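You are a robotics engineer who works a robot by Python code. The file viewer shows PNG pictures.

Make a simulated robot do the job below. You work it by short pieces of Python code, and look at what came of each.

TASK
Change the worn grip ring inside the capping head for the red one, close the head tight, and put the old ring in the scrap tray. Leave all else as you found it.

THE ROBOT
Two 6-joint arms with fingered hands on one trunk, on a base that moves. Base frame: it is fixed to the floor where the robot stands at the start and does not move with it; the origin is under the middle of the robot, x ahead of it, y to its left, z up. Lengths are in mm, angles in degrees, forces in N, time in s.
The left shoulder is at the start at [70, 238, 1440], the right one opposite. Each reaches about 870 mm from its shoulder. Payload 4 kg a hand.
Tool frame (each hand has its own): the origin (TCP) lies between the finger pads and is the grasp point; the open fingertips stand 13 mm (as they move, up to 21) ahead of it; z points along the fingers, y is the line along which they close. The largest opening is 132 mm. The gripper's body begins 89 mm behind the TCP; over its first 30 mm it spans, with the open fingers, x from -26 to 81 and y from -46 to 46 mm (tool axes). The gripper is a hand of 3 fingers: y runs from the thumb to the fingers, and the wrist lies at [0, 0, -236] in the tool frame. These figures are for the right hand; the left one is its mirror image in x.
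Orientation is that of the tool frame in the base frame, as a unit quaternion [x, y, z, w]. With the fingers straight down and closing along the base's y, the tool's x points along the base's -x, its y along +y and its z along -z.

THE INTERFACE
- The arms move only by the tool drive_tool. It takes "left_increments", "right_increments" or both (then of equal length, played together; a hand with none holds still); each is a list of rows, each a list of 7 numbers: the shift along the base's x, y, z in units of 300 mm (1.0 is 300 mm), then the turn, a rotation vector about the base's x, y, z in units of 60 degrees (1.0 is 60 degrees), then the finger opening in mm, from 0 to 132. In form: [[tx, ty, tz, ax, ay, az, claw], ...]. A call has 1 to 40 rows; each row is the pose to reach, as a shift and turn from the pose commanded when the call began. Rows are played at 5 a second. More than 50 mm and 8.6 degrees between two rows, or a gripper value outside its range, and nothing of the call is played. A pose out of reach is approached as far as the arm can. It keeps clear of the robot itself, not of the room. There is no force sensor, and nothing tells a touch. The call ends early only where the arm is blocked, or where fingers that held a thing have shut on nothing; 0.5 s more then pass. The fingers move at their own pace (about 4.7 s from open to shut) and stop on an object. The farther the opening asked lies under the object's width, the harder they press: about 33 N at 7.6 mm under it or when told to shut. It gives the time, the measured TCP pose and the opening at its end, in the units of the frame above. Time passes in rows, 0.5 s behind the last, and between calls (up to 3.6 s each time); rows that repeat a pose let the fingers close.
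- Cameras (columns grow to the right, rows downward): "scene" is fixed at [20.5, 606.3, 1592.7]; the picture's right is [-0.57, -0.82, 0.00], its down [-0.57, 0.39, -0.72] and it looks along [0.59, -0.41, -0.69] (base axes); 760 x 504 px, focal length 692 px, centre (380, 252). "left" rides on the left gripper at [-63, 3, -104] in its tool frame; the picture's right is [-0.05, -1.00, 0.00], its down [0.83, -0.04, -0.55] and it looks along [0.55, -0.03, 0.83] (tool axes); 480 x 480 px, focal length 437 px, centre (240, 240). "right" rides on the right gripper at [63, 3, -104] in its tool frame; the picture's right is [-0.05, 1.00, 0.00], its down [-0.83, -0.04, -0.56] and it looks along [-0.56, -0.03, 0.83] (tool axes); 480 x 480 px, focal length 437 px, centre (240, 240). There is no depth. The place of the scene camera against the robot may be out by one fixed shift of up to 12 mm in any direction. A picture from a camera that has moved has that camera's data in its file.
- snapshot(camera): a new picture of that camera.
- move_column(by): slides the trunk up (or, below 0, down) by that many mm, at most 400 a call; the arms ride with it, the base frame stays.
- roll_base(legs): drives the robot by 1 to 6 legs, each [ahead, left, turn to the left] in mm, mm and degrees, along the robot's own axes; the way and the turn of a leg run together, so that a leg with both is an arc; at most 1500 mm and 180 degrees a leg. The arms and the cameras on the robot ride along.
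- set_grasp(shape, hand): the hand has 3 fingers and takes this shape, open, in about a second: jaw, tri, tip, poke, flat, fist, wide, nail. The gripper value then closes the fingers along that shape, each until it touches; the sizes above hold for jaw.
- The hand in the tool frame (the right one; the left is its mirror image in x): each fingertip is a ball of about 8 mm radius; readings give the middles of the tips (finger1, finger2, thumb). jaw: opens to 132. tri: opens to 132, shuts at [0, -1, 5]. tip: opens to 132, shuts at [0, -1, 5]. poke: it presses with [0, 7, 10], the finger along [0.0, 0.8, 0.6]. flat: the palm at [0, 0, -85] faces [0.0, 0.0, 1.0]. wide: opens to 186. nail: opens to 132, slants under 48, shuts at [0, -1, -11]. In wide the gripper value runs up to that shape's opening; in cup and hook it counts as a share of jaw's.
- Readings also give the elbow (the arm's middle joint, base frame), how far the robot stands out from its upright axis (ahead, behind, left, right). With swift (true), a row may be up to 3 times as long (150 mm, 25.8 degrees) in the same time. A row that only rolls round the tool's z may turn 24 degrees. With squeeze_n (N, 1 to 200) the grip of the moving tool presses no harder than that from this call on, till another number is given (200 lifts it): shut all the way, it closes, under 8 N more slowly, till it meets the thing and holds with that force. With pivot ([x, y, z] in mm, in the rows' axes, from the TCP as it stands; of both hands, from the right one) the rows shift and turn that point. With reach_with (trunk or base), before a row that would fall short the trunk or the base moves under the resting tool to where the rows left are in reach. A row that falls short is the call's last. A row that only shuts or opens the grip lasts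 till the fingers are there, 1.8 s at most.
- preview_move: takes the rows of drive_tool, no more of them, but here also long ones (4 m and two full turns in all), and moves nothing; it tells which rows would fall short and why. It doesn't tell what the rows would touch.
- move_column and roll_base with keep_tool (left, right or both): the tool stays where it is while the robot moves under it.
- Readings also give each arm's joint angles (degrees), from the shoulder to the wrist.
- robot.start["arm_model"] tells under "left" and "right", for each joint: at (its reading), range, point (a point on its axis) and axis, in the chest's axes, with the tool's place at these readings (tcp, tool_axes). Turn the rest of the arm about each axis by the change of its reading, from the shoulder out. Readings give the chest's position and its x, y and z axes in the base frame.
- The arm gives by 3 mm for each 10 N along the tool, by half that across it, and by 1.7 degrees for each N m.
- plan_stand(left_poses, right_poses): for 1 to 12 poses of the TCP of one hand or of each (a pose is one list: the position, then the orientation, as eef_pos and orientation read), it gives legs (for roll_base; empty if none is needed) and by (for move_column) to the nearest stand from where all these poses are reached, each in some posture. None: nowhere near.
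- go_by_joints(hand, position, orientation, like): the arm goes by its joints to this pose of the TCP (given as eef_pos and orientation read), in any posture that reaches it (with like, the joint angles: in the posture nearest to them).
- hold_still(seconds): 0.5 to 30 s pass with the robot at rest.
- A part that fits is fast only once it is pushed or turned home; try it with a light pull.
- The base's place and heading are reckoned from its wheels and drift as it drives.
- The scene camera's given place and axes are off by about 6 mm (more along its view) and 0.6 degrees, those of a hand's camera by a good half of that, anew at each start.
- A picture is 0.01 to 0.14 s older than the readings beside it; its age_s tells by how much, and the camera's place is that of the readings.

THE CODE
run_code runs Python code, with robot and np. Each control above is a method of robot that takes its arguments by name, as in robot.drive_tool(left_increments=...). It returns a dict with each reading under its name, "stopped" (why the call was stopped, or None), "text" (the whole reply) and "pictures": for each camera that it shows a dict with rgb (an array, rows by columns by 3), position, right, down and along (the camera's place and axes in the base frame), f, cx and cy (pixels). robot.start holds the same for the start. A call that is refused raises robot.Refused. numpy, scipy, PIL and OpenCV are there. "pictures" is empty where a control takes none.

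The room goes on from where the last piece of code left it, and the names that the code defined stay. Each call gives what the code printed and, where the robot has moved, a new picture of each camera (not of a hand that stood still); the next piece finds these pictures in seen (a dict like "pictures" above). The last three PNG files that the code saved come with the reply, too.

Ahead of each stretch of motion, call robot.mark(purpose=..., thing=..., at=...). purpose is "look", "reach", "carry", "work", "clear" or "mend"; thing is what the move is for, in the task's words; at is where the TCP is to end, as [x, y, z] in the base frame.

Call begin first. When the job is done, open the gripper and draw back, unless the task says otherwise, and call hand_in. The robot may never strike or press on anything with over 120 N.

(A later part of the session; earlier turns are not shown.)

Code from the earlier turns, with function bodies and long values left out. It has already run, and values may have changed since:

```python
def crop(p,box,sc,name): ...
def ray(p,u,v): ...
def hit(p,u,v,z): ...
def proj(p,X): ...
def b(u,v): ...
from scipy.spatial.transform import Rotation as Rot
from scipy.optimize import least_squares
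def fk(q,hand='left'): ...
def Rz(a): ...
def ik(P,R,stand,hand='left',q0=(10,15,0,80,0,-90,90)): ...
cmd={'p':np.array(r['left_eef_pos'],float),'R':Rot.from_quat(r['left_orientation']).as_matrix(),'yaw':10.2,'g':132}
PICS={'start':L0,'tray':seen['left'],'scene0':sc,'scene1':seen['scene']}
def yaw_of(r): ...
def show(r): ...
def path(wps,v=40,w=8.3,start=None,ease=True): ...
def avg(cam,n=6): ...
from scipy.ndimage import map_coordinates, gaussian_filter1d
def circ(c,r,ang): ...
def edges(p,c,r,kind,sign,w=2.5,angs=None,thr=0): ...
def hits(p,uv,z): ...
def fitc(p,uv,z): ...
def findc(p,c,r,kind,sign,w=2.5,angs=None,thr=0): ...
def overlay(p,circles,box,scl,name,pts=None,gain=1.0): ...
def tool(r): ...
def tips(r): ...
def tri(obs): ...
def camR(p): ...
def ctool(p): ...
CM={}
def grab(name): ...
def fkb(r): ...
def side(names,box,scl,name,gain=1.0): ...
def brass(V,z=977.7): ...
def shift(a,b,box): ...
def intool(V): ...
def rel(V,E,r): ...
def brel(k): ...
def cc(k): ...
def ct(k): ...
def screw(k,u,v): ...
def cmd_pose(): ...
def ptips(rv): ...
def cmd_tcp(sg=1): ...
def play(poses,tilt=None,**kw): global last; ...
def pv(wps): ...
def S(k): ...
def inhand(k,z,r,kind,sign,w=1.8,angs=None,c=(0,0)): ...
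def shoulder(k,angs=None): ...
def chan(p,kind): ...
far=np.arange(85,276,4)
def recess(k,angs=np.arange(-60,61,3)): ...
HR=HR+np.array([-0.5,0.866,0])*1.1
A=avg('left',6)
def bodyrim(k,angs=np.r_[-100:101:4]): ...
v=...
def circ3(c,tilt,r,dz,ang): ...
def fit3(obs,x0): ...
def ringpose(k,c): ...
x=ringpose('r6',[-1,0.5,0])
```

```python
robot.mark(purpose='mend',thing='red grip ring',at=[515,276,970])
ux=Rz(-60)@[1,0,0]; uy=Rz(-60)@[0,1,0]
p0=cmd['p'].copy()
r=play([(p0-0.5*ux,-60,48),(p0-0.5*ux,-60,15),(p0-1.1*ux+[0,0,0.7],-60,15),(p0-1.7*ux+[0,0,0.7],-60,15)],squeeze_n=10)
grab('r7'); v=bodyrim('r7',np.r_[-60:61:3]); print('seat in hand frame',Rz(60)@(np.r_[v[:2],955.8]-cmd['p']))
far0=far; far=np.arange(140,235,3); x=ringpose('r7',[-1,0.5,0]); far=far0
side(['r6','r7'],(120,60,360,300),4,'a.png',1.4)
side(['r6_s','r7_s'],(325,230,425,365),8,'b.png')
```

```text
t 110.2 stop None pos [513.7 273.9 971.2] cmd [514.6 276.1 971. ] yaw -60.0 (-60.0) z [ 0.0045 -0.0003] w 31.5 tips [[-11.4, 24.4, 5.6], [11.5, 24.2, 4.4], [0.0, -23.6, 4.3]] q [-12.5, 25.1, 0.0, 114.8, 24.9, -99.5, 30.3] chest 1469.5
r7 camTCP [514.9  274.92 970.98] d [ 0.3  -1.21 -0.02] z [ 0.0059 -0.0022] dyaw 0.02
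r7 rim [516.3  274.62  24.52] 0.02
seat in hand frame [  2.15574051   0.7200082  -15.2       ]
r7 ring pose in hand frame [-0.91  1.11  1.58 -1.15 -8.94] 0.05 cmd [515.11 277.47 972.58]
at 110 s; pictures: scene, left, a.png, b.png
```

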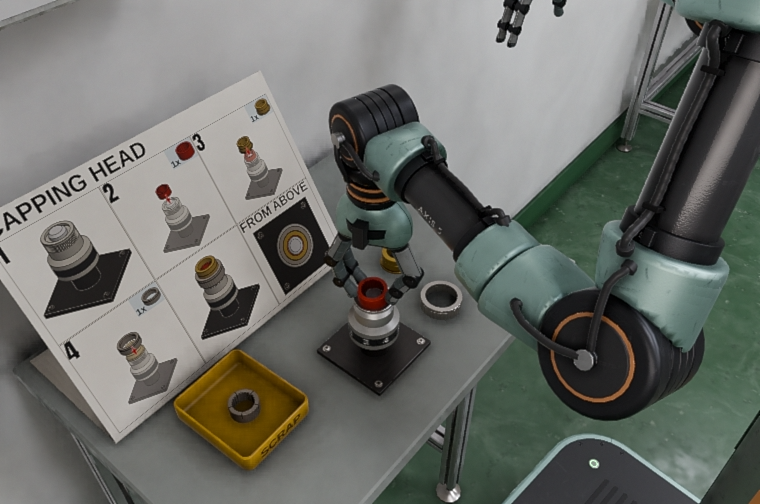

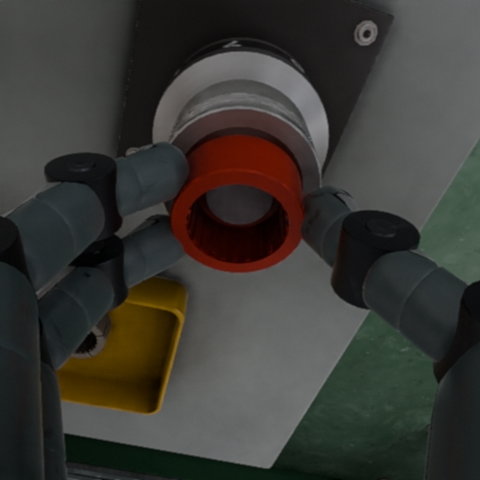

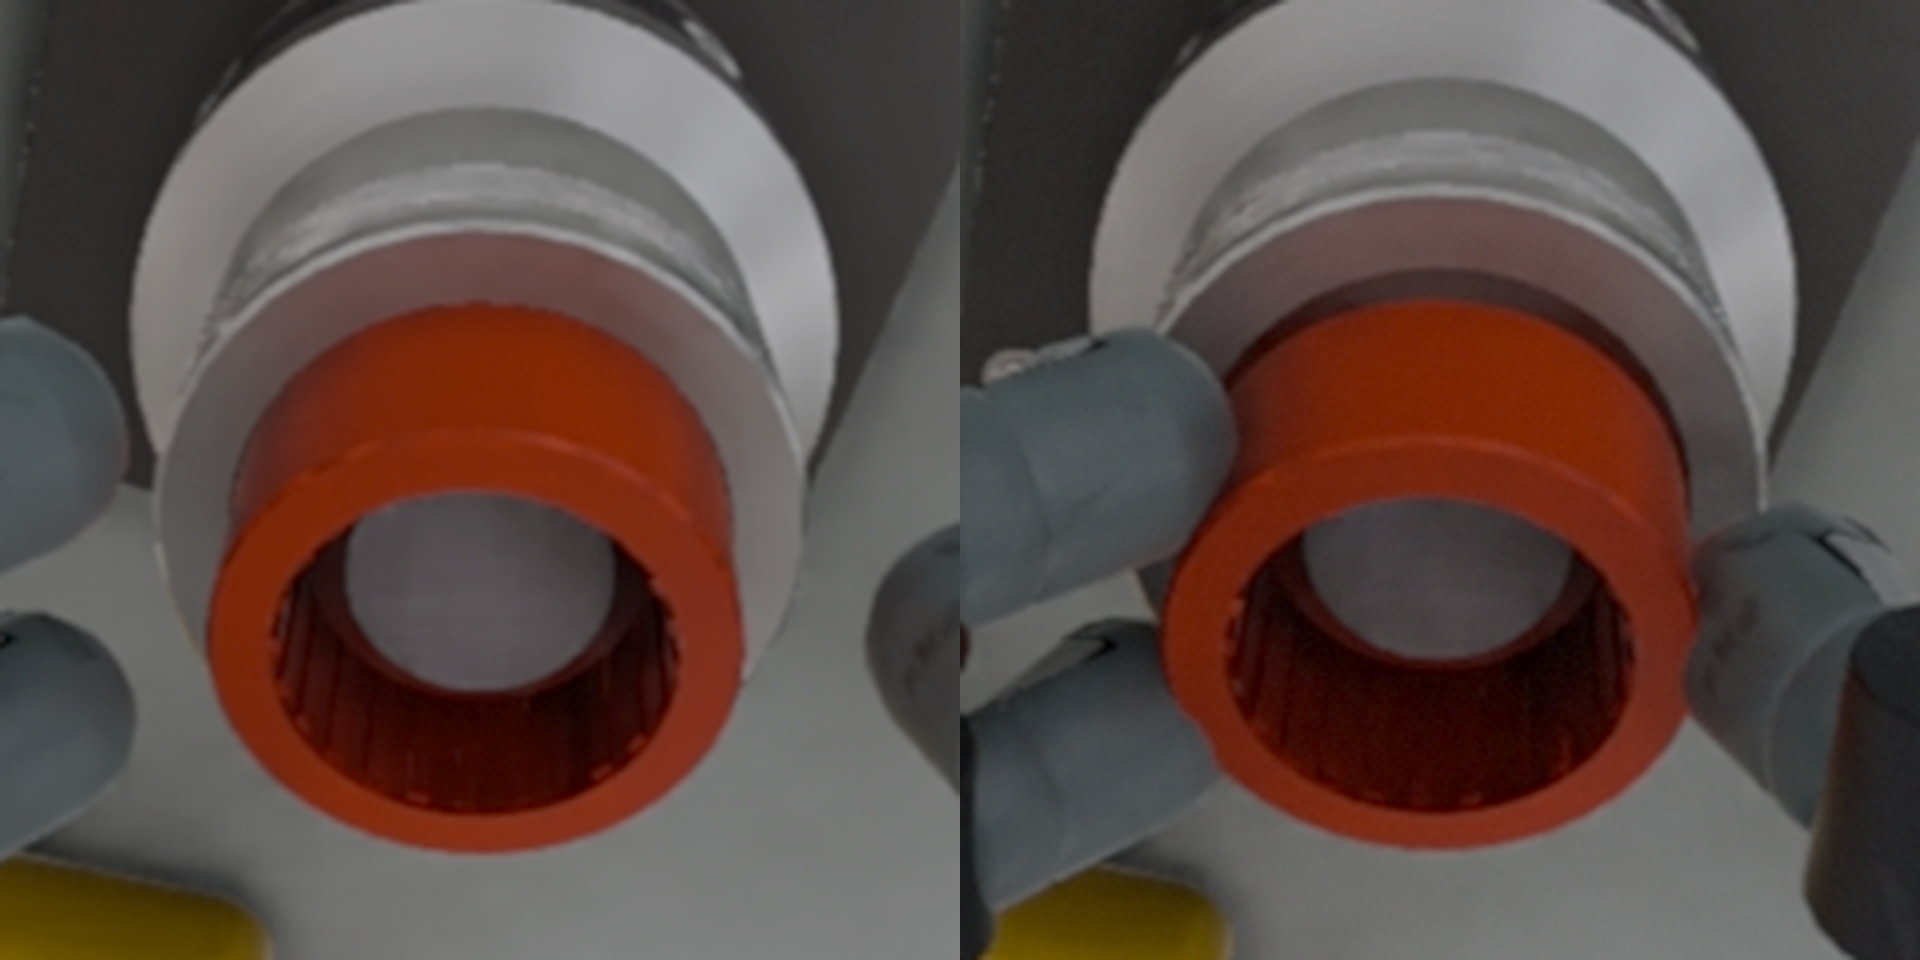

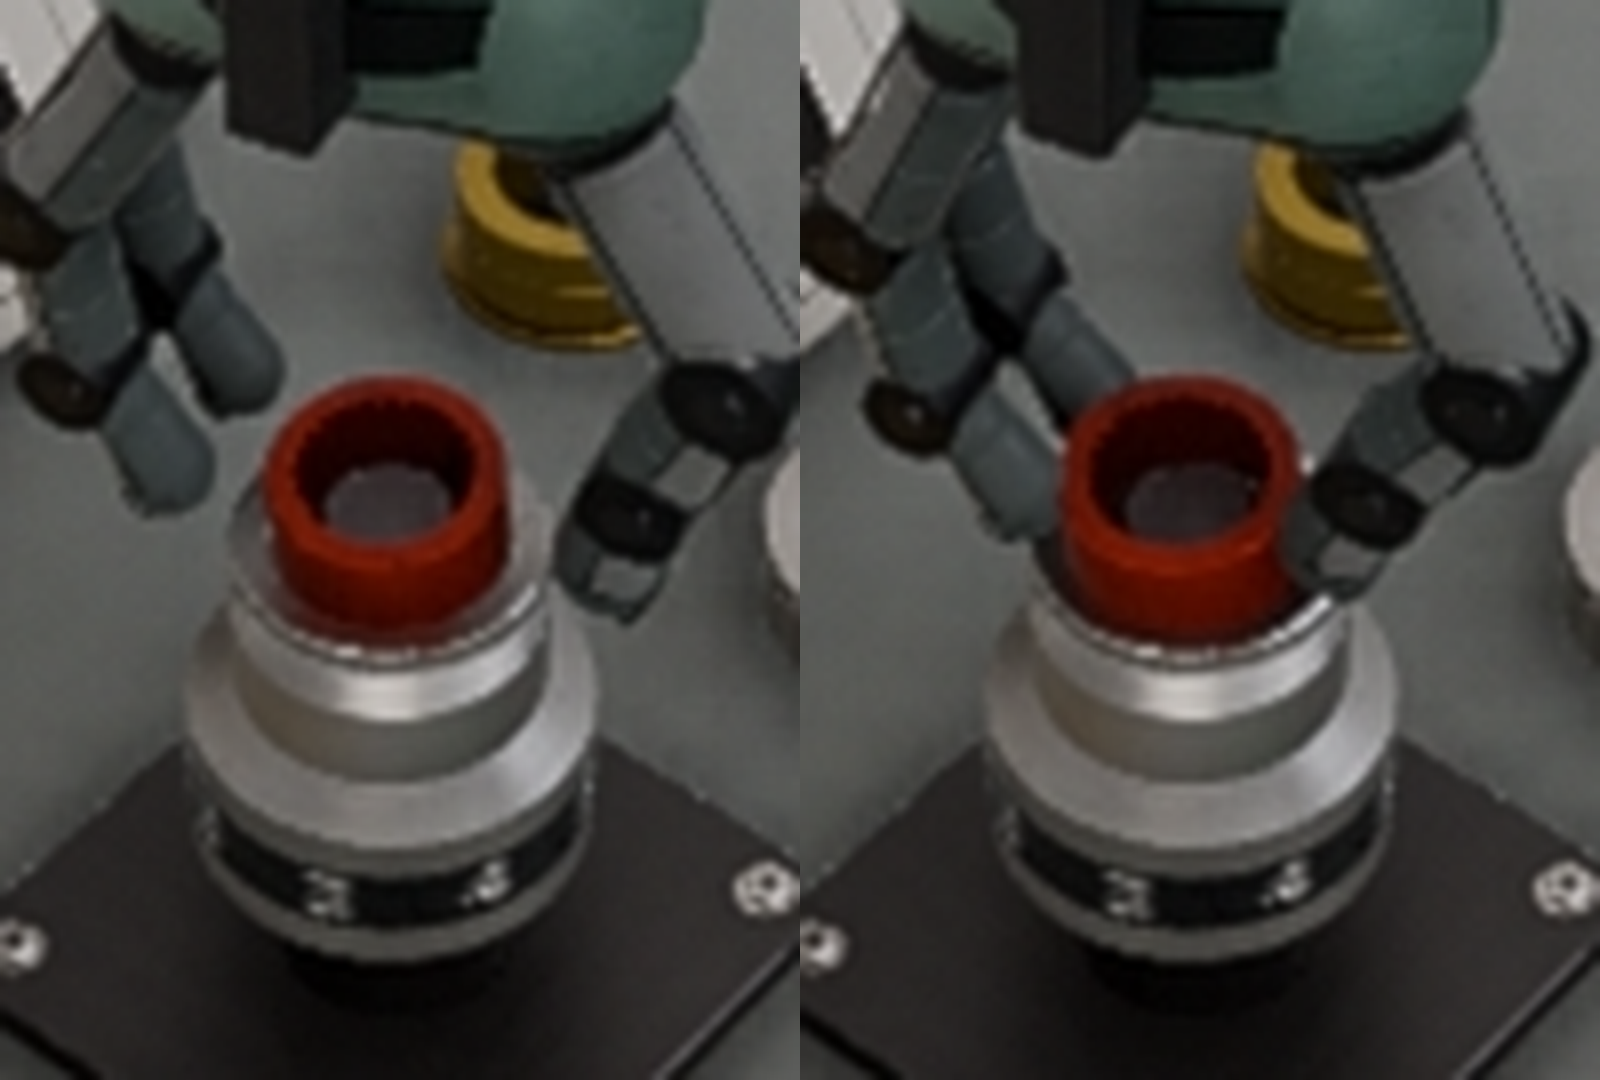

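```python
p1=p0-1.2*ux+[0,0,-0.6]
r=play([(p1,-60,15),(p1,-60,15),(p1,-60,54)])
grab('r8'); v=bodyrim('r8',np.r_[-60:61:3]); print('seat in hand frame',Rz(60)@(np.r_[v[:2],955.8]-cmd['p']))
x=ringpose('r8',[0.5,0.5,-0.5])
side(['r6','r8'],(120,60,360,300),4,'a.png',1.4)
side(['o2_s','r8_s'],(325,230,425,365),8,'b.png')
```

```text
t 111.8 stop None pos [513.2 274.7 970.6] cmd [514.8 275.7 969.7] yaw -60.0 (-60.0) z [ 0.0035 -0.002 ] w 53.1 tips [[-12.3, 34.0, 5.3], [11.8, 34.7, 5.5], [-0.4, -35.0, 3.9]] q [-12.6, 24.9, 0.0, 114.5, 24.7, -99.4, 30.1] chest 1469.5
r8 camTCP [513.71 275.47 969.24] d [-1.14 -0.22 -0.46] z [ 0.0043 -0.0022] dyaw -0.07
r8 rim [517.14 274.02  24.72] 0.039
seat in hand frame [  2.59598739   1.14338597 -13.9       ]
r8 ring pose in hand frame [ 1.96  0.68 -1.09 -0.23  0.65] 0.05 cmd [516.42 274.33 968.61]
at 112 s; pictures: scene, left, a.png, b.png
```

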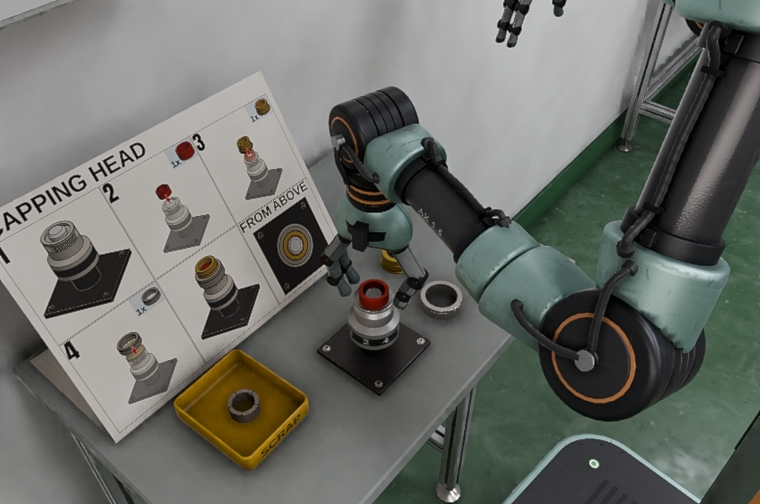

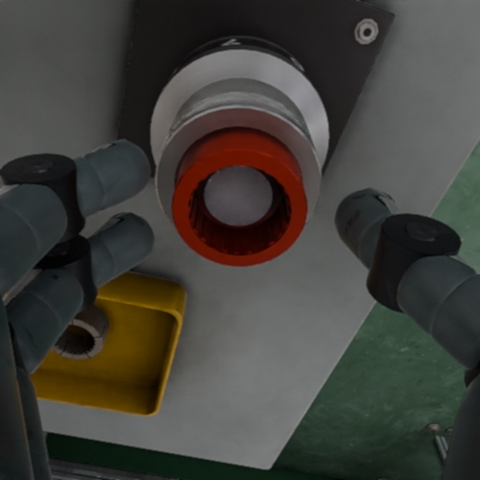

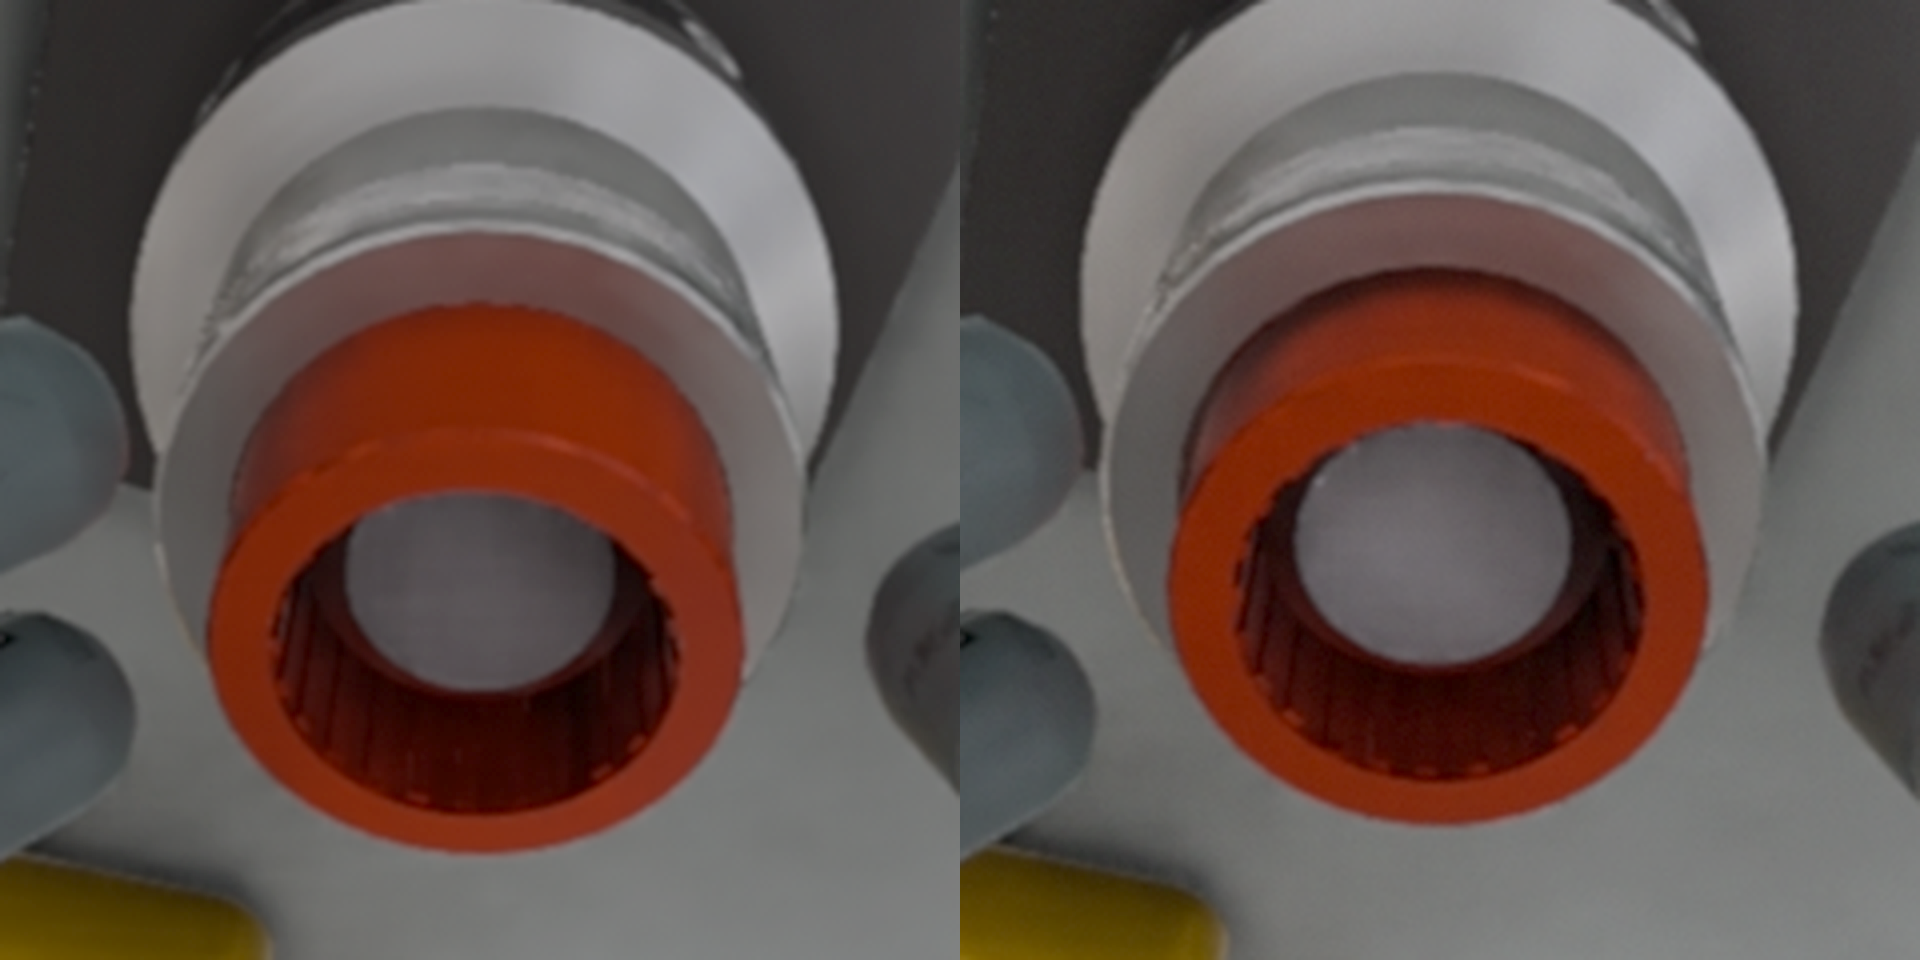

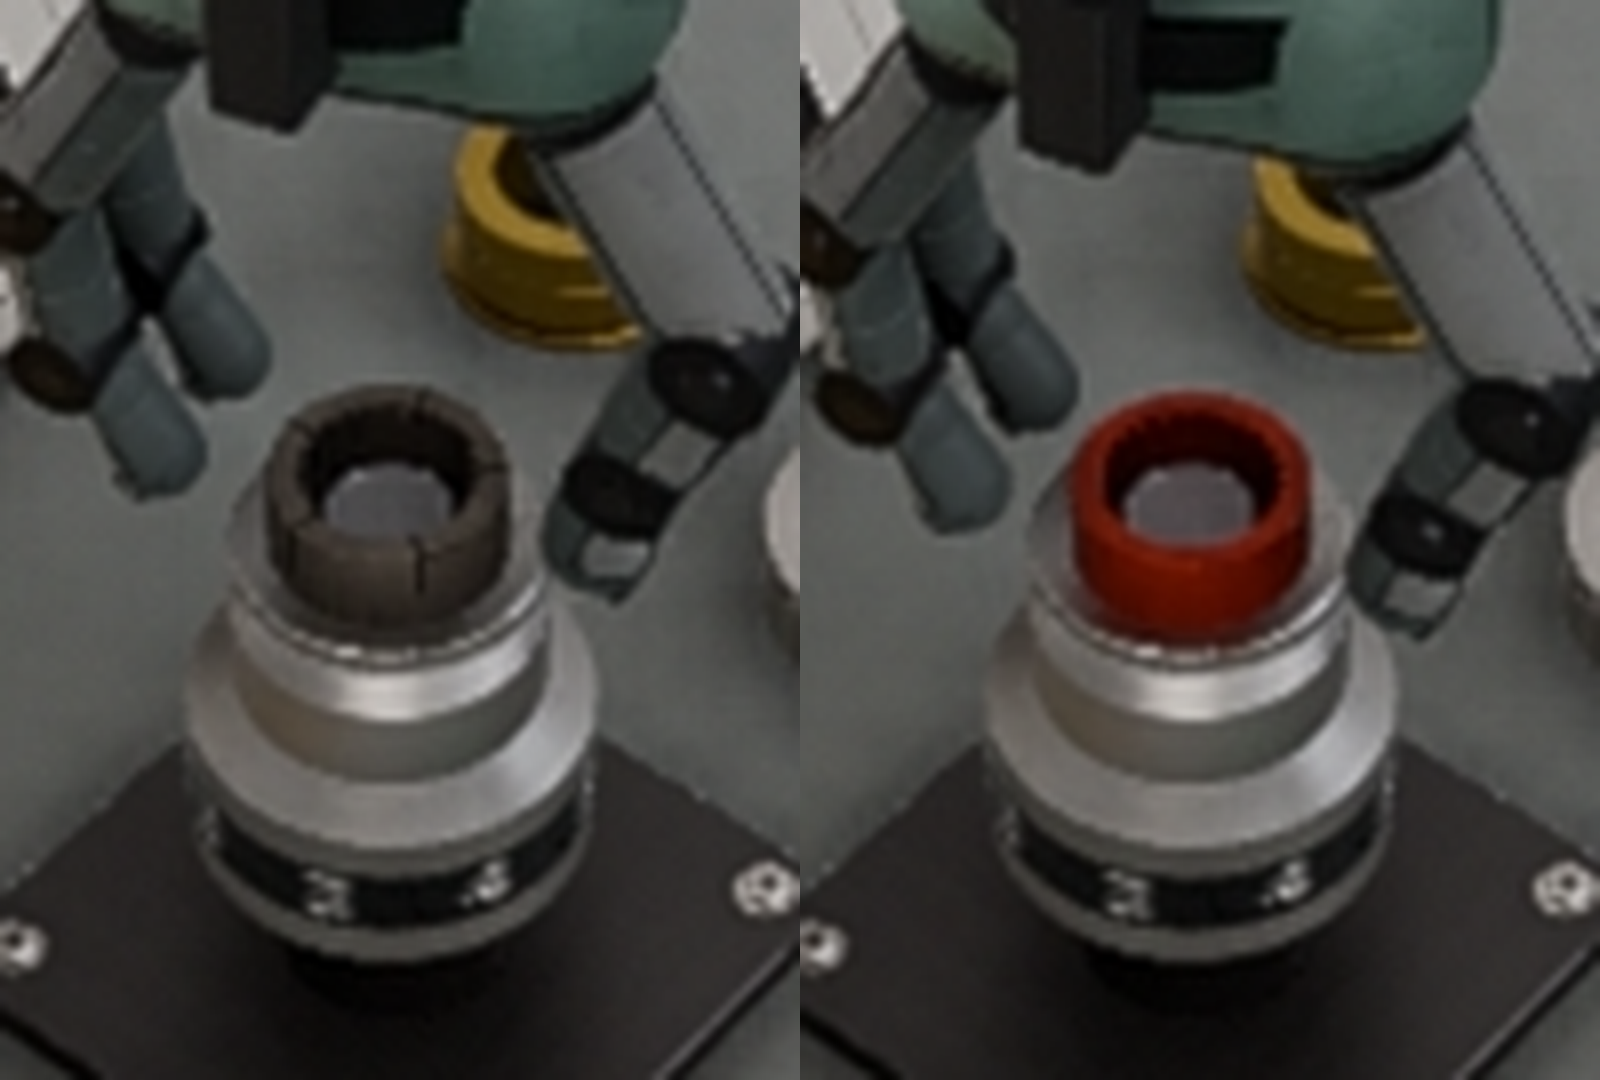

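```python
robot.mark(purpose='reach',thing='brass sleeve of the capping head',at=[635,155,871])
pb=np.array([635.8,154.9,871.3])-Rz(-110)@[-0.4,0.8,0]
p=cmd['p'].copy()
r=play(path([(p+[0,0,26],-62,56),((560,230,996),-80,60),((622,168,945),-103,62),(pb+[0,0,32],-110,62)],v=38)+[(pb+[0,0,z],-110,62) for z in (18,7,0)])
grab('c1'); X,W,E=inhand('c1',3,15.88,'y',1,w=2.5)
pg=cmd['p']+Rz(-110)@(X-[-0.4,0.8,3.0]); print(pg)
if np.linalg.norm(pg-cmd['p'])<3.5:
    r=play([(pg,-110,55),(pg,-110,25)],squeeze_n=20)
    grab('c2'); X,W,E=inhand('c2',3,15.88,'y',1,w=2.5)
    side(['c1','c2'],(60,20,420,350),2.6,'a.png',1.4)
```

```text
t 114.2 stop None pos [632.7 154.2 871. ] cmd [634.9 154.8 871.3] yaw -110.0 (-110.0) z [-0.0016 -0.0011] w 60.8 tips [[-12.3, 37.9, 4.4], [12.9, 37.9, 5.0], [-0.5, -38.8, 3.7]] q [6.2, -6.9, 0.0, 80.3, -6.9, -86.6, -29.0] chest 1470.7
c1 camTCP [632.47 155.45 871.04] d [-2.44  0.65 -0.26] z [-0.0025  0.0015] dyaw -0.1
c1 fit [ 1.18  0.69 15.87] 0.054 rel [1.15 0.69 2.95] cmd frame [635.17 153.48 874.25]
[634.2786997  153.37803906 871.25435374]
t 115.5 stop None pos [631.3 153.1 870.9] cmd [634.3 153.4 871.3] yaw -110.0 (-110.0) z [-0.0016 -0.0011] w 38.1 tips [[-11.2, 27.3, 4.5], [11.6, 26.5, 5.5], [-0.4, -26.2, 2.6]] q [6.0, -7.2, 0.0, 80.5, -7.2, -86.5, -28.9] chest 1470.6
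c2 camTCP [633.27 153.61 871.22] d [-1.01  0.24 -0.03] z [-0.0016 -0.0007] dyaw -0.11
c2 fit [-0.74  1.33 15.85] 0.089 rel [-0.87  1.33  2.78] cmd frame [635.83 153.74 874.04]
at 116 s; pictures: scene, left, a.png
```

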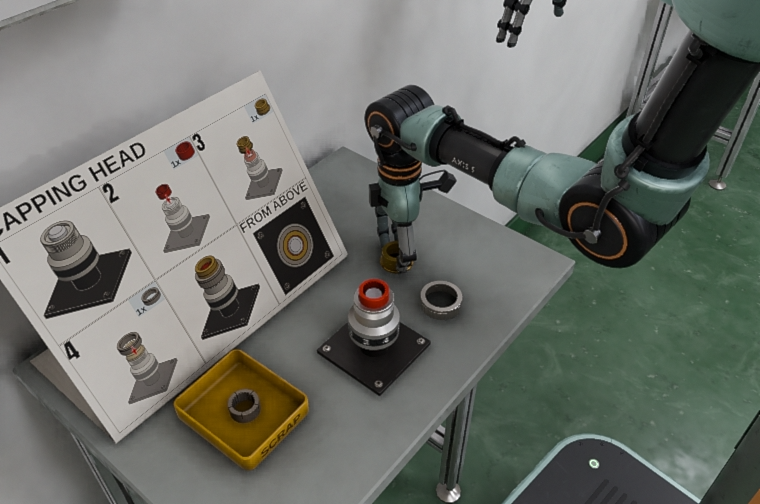

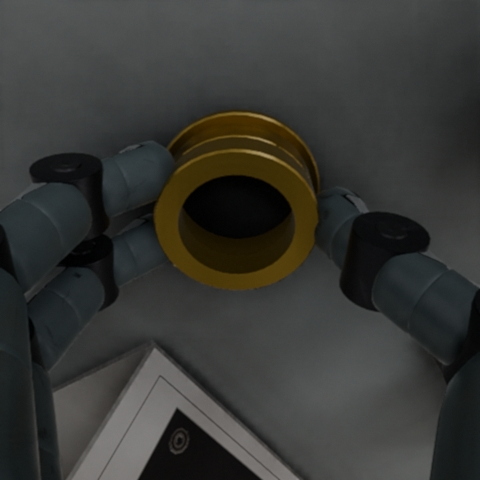

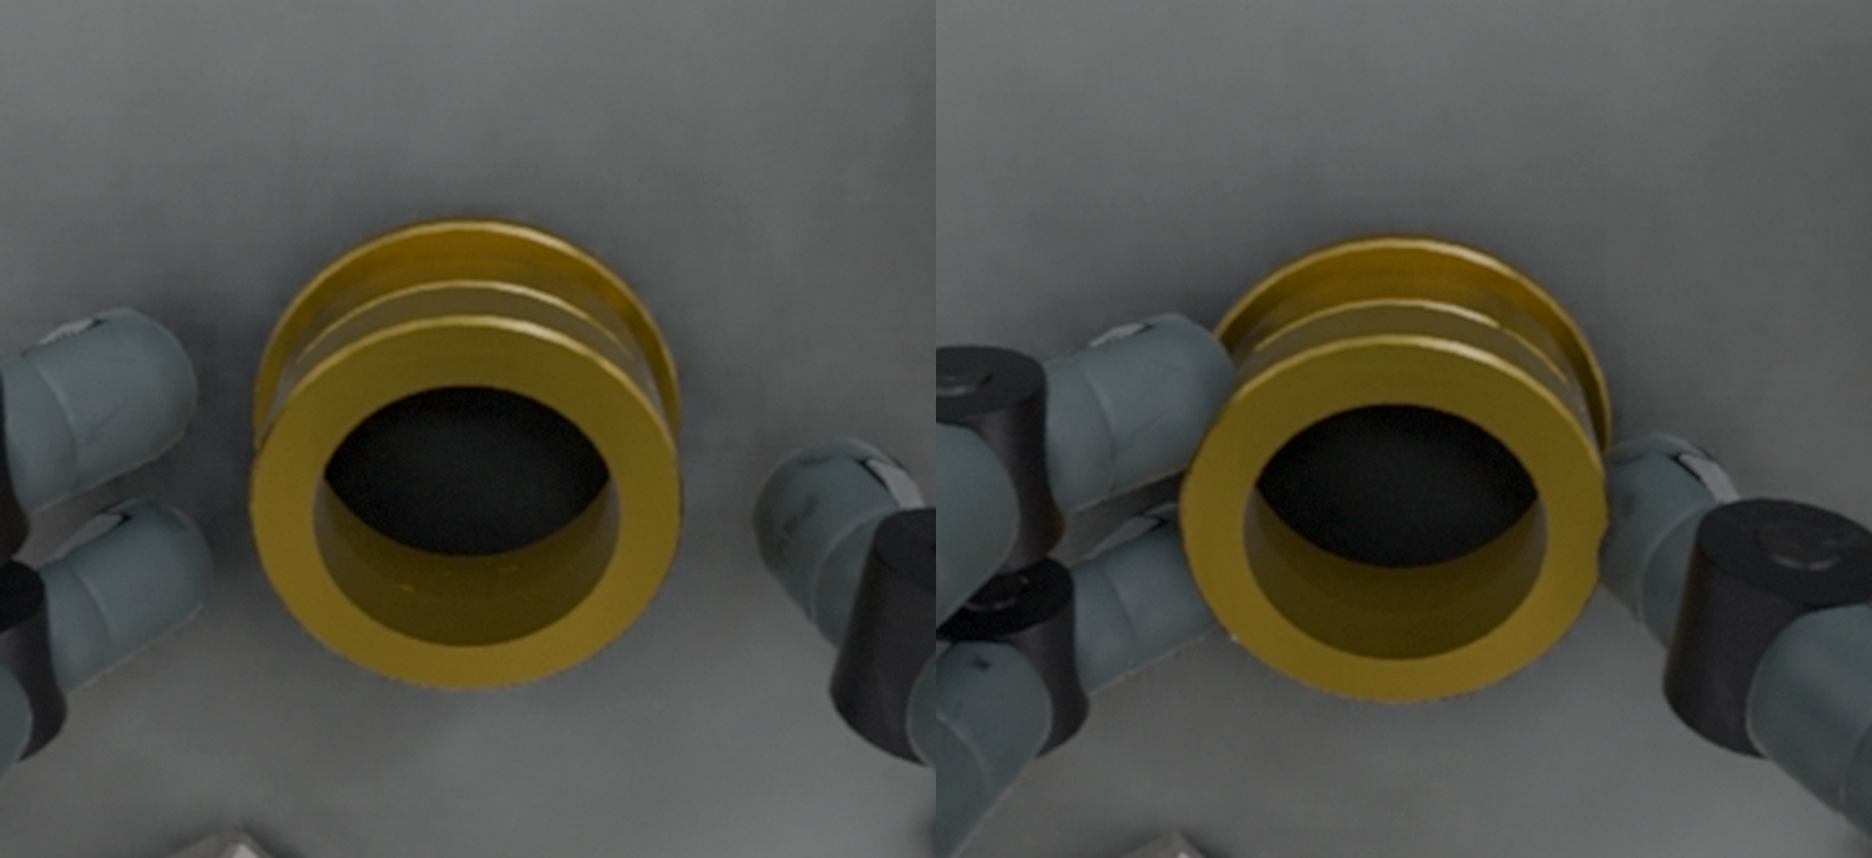

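```python
def brassedges(k,c):
    q=ct(k)
    vi,e,Ei=findc(q,c,15.88,'y',1,w=2)
    c=[vi[0],vi[1],c[2]]
    vo,e,Eo=findc(q,c,22.5,'y',-1,w=1.5,angs=np.arange(115,250,3))
    vf,e,Ef=findc(q,[c[0],c[1]-.3,c[2]-22],25.3,'y',-1,w=2,angs=np.arange(-70,42,3))
    return q,Ei,Eo,Ef,vi,vo,vf
q,Ei,Eo,Ef,vi,vo,vf=brassedges('c1',[1.15,0.7,2.95]); print(vi,vo,vf)
for dz in (-20,-21,-22,-23): print(dz,fitc(q,Ef,2.95+dz))
def brasspose(k,c):
    q,Ei,Eo,Ef,*_=brassedges(k,c)
    x,e=fit3([(q,Ei,15.88,0),(q,Eo,RO,-0.5),(q,Ef,RF,-22)],[*c,0,0])
    bot=circ3(x[:3],x[3:],0.,-22.5,np.array([0.]))[0]
    print(k,'brass pose',x.round(2),round(e,3),'bottom',bot.round(2)); return x,bot
RO=np.median(np.linalg.norm(hits(q,Eo,2.45)[:,:2]-vi[:2],axis=1)); RF=np.median(np.linalg.norm(hits(q,Ef,2.95-22)[:,:2]-vi[:2],axis=1)); print(RO,RF)
for k in ('b2','b3','b4','b6','c1','c2'): x,bot=brasspose(k,[0,1,3])
```

```text
[ 1.14562555  0.69134199 15.8811025 ] [ 1.56205148  0.69779232 22.37509053] [ 0.77111466  0.64731911 25.55694753]
-20 (array([ 1.77950064,  0.69686565, 25.1414115 ]), np.float64(0.03866842252199021))
-21 (array([ 1.27530856,  0.67209203, 25.34917885]), np.float64(0.038987571343254146))
-22 (array([ 0.77111466,  0.64731911, 25.55694753]), np.float64(0.039306734035829294))
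-23 (array([ 0.26691885,  0.62254693, 25.76471763]), np.float64(0.03962592278091215))
22.399841877456648 25.25967915757554
b2 brass pose [-0.11  0.16  2.95 -0.27  0.23] 0.039 bottom [ -0.21   0.05 -19.55]
b3 brass pose [-0.04  1.51  3.04 -1.25  0.64] 0.034 bottom [ -0.3    1.01 -19.45]
b4 brass pose [-0.08  1.66  3.04 -1.87  0.18] 0.081 bottom [ -0.14   0.93 -19.45]
b6 brass pose [-0.52  1.73  5.52 -0.02 -0.04] 0.036 bottom [ -0.51   1.72 -16.98]
c1 brass pose [ 1.12  0.69  2.94 -0.11 -0.12] 0.044 bottom [  1.16   0.65 -19.55]
c2 brass pose [-0.83  1.37  2.91 -0.81 -0.31] 0.043 bottom [ -0.71   1.05 -19.59]
at 116 s; pictures: none, as the robot has not moved
```

```python
robot.mark(purpose='carry',thing='brass sleeve of the capping head',at=[516,274,975])
HC=np.array([515.6,273.6,0])
r=play(path([(pg+[0,0,30],-110,25),((620,170,955),-102,25),((562,228,1005),-78,25),(HC+[0,0,1006],-60,25)],v=38)+[(HC+[0,0,998],-60,25),(HC+[0,0,992],-60,25)])
grab('c3'); x,bot=brasspose('c3',[-0.8,1.3,3]); print('bottom cmd',cmd['p']+Rz(-60)@bot)
for k in ('r8','c3'):
    shoulder(k)
    q=cc(k); v,e,E=findc(q,[516.3,274.5,968.7],18.7,'r',-1,w=2,angs=-60+np.arange(135,226,3))
    Xh=hits(q,E,968.7)[:,:2]; print('ring far edge',v.round(2),e,least_squares(lambda c:np.linalg.norm(Xh-c,axis=1)-18.7,v[:2],loss='cauchy',f_scale=.2).x.round(2))
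side(['c3'],(120,20,380,310),4,'a.png',1.4)
side(['b3_s','c3_s'],(325,230,425,365),8,'b.png')
```

```text
t 118.2 stop None pos [513.2 272.4 991.9] cmd [515.6 273.6 992. ] yaw -59.9 (-60.0) z [0.001  0.0017] w 37.8 tips [[-11.2, 27.3, 4.5], [11.6, 26.5, 5.5], [-0.4, -26.2, 2.6]] q [-11.7, 26.2, 0.0, 117.6, 26.3, -103.1, 32.1] chest 1470.5
c3 camTCP [515.39 273.75 992.16] d [-0.21  0.15  0.16] z [ 0.0008 -0.002 ] dyaw -0.01
c3 brass pose [-1.01  1.33  2.46 -0.9  -0.36] 0.033 bottom [ -0.87   0.98 -20.04]
bottom cmd [516.01197039 274.84635333 971.95969182]
r8 shoulder [516.29 274.75  33.34] 0.009 fixed r [516.58 274.3 ]
ring far edge [516.37 274.37  18.72] 0.0331471929625593 [516.36 274.38]
c3 shoulder [515.85 275.01  33.41] 0.018 fixed r [516.19 274.52]
ring far edge [515.85 274.29  18.94] 0.09141432200677713 [515.72 274.53]
at 118 s; pictures: scene, left, a.png, b.png
```

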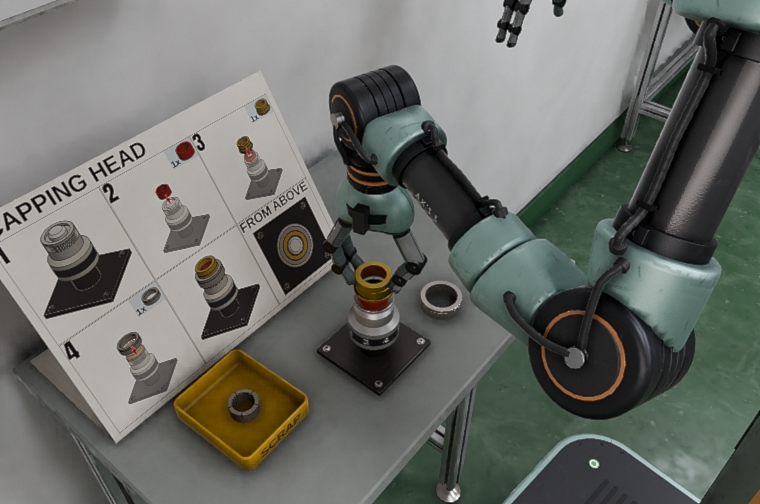

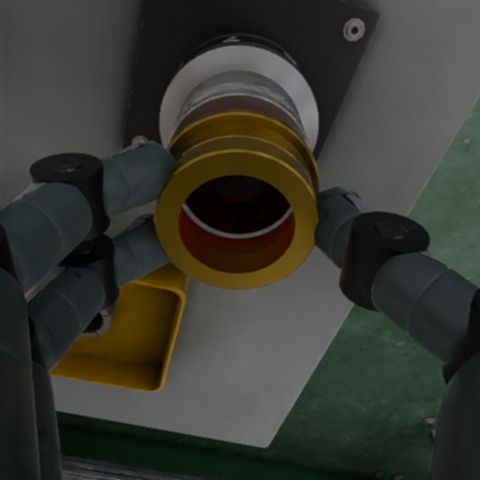

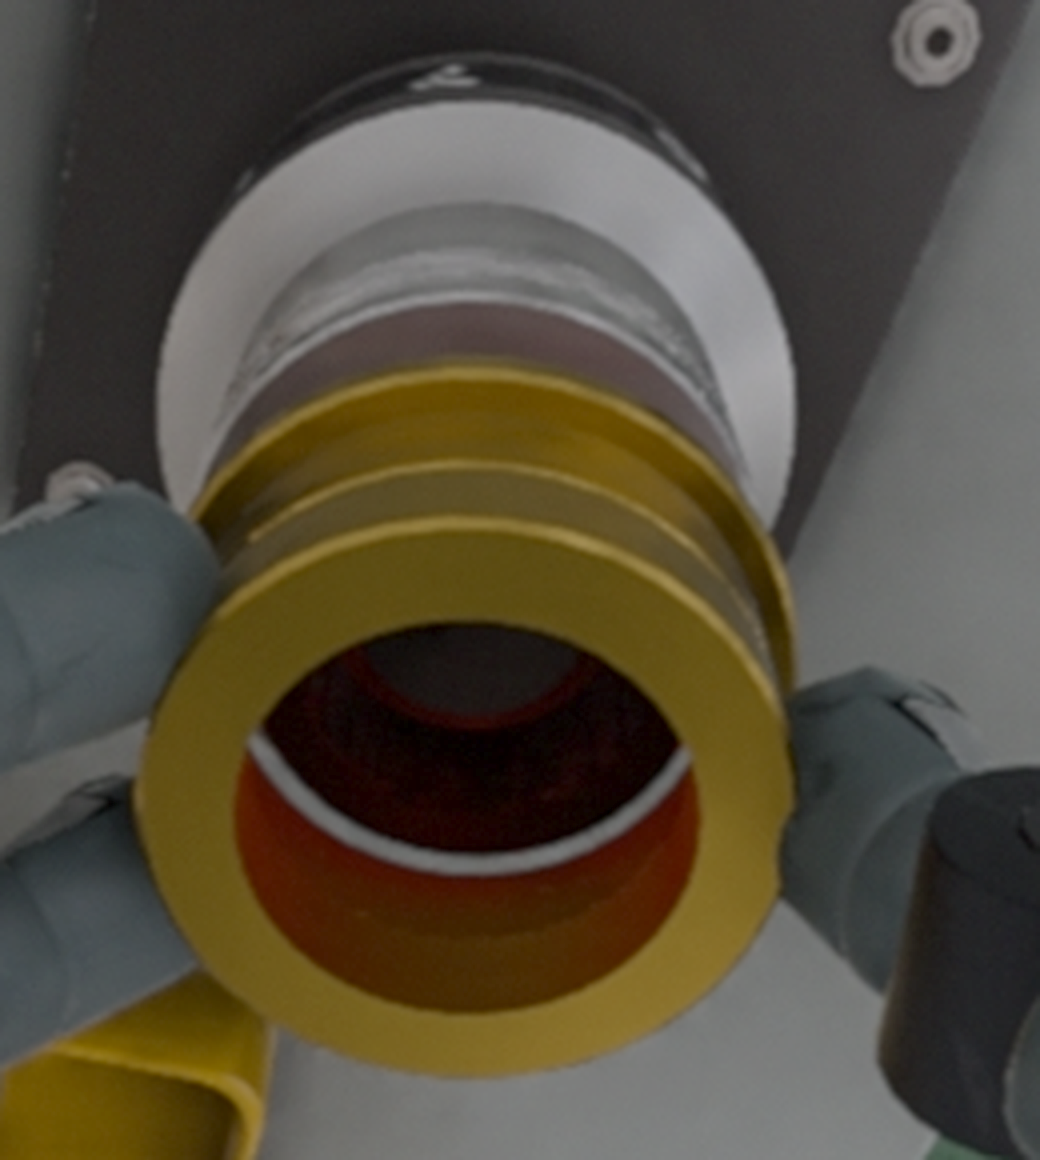

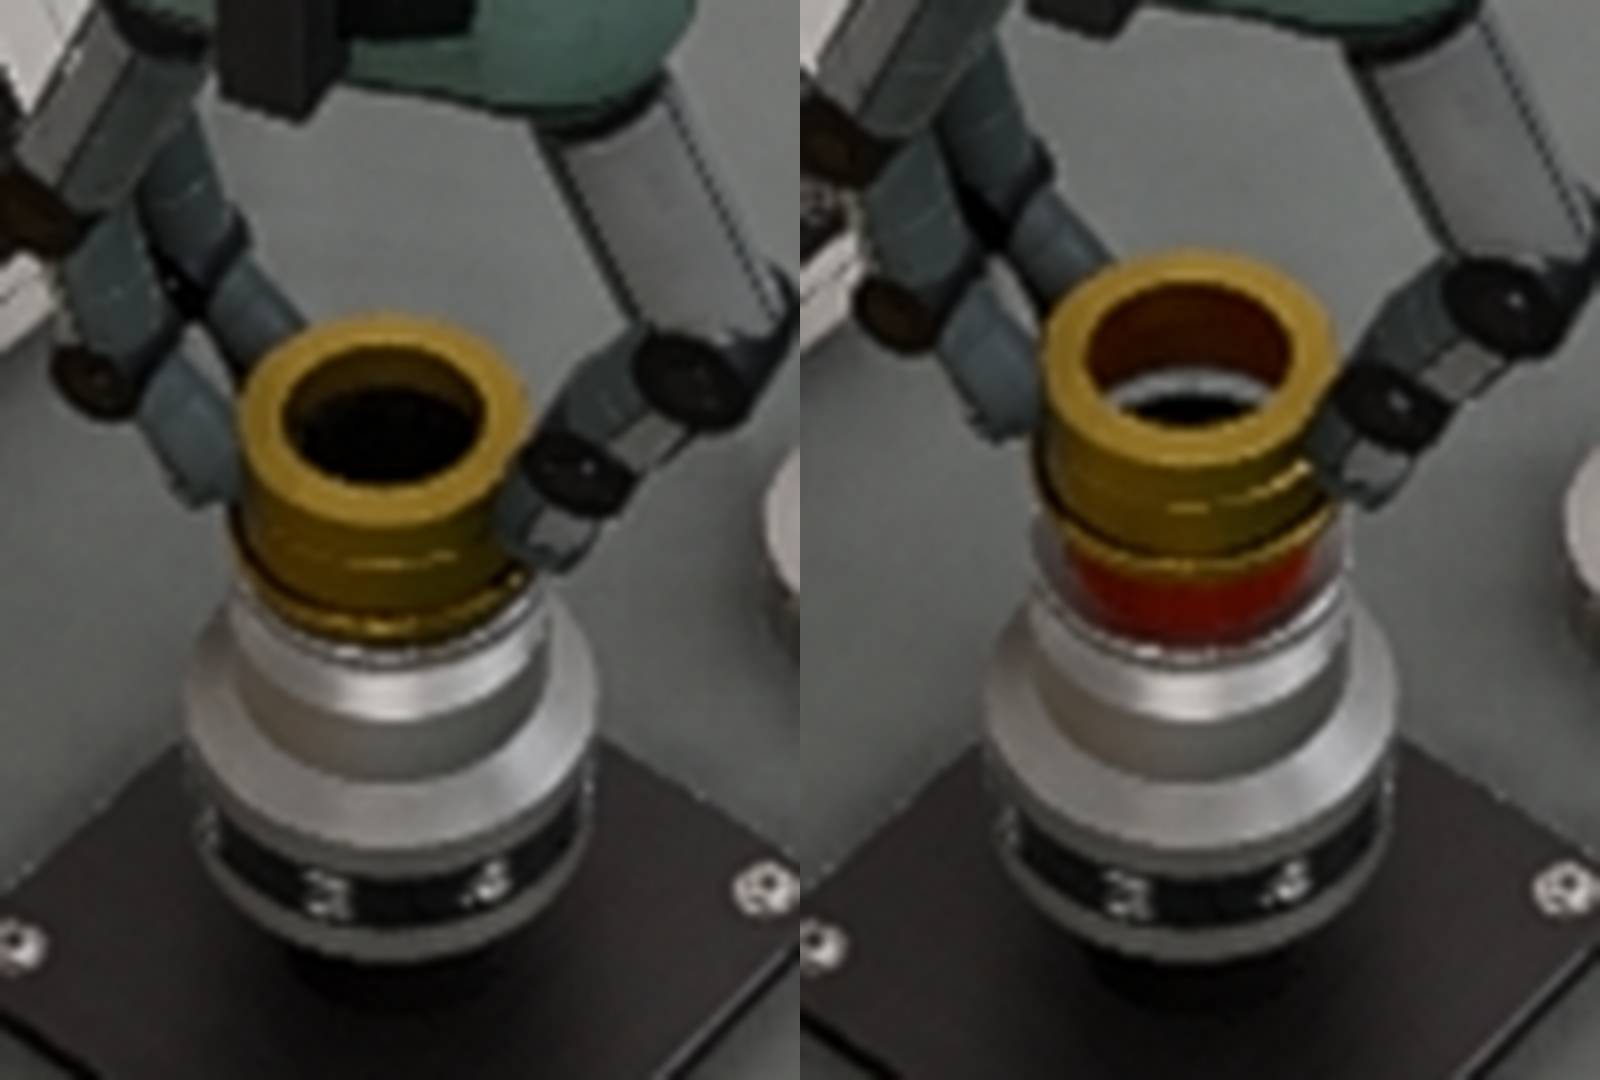

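```python
HC=HC+[-0.1,-0.3,0]
r=play([(HC+[0,0,z],-60,25) for z in (990,988,985.5)])
grab('c4'); x,bot=brasspose('c4',[-0.8,1.3,3]); c=shoulder('c4')
side(['c3','c4'],(120,20,380,310),3.5,'a.png',1.4)
side(['c3_s','c4_s'],(325,230,425,365),8,'b.png')
if abs(x[4])<1.5 and abs(x[3]+0.9)<1.2 and np.linalg.norm(c-[516.19,274.52])<0.7:
    r=play([(HC+[0,0,z],-60,25) for z in (982,979,977,975.3)])
    grab('c5'); x,bot=brasspose('c5',[-0.8,1.3,3]); c=shoulder('c5')
    side(['b3','c5'],(120,20,380,310),3.5,'a.png',1.4)
    side(['b2_s','c5_s'],(325,230,425,365),8,'b.png')
```

```text
t 119.3 stop None pos [512.8 272.2 984.5] cmd [515.5 273.3 985.5] yaw -59.9 (-60.0) z [0.002  0.0035] w 37.8 tips [[-11.2, 27.3, 4.5], [11.6, 26.5, 5.5], [-0.4, -26.2, 2.6]] q [-11.9, 25.5, 0.0, 116.8, 25.4, -102.1, 31.4] chest 1470.5
c4 camTCP [514.74 274.52 983.93] d [-0.76  1.22 -1.57] z [-0.0004  0.0004] dyaw 0.13
c4 brass pose [-1.01  1.34  2.44 -0.95 -0.26] 0.03 bottom [ -0.91   0.96 -20.06]
c4 shoulder [516.06 274.51  33.43] 0.051 fixed r [516.4  273.99]
t 120.4 stop None pos [512.6 272.9 975. ] cmd [515.5 273.3 975.3] yaw -59.9 (-60.0) z [0.0037 0.0025] w 37.8 tips [[-11.2, 27.3, 4.5], [11.6, 26.5, 5.5], [-0.4, -26.2, 2.6]] q [-12.2, 24.7, 0.0, 115.4, 24.5, -100.8, 30.5] chest 1470.5
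c5 camTCP [514.72 274.49 975.73] d [-0.78  1.19  0.43] z [ 0.0006 -0.001 ] dyaw -0.06
c5 brass pose [-0.93  1.33  2.53 -0.87 -0.12] 0.035 bottom [ -0.88   0.99 -19.97]
c5 shoulder [516.69 274.04  33.31] 0.006 fixed r [516.94 273.62]
at 120 s; pictures: scene, left, a.png, b.png
```

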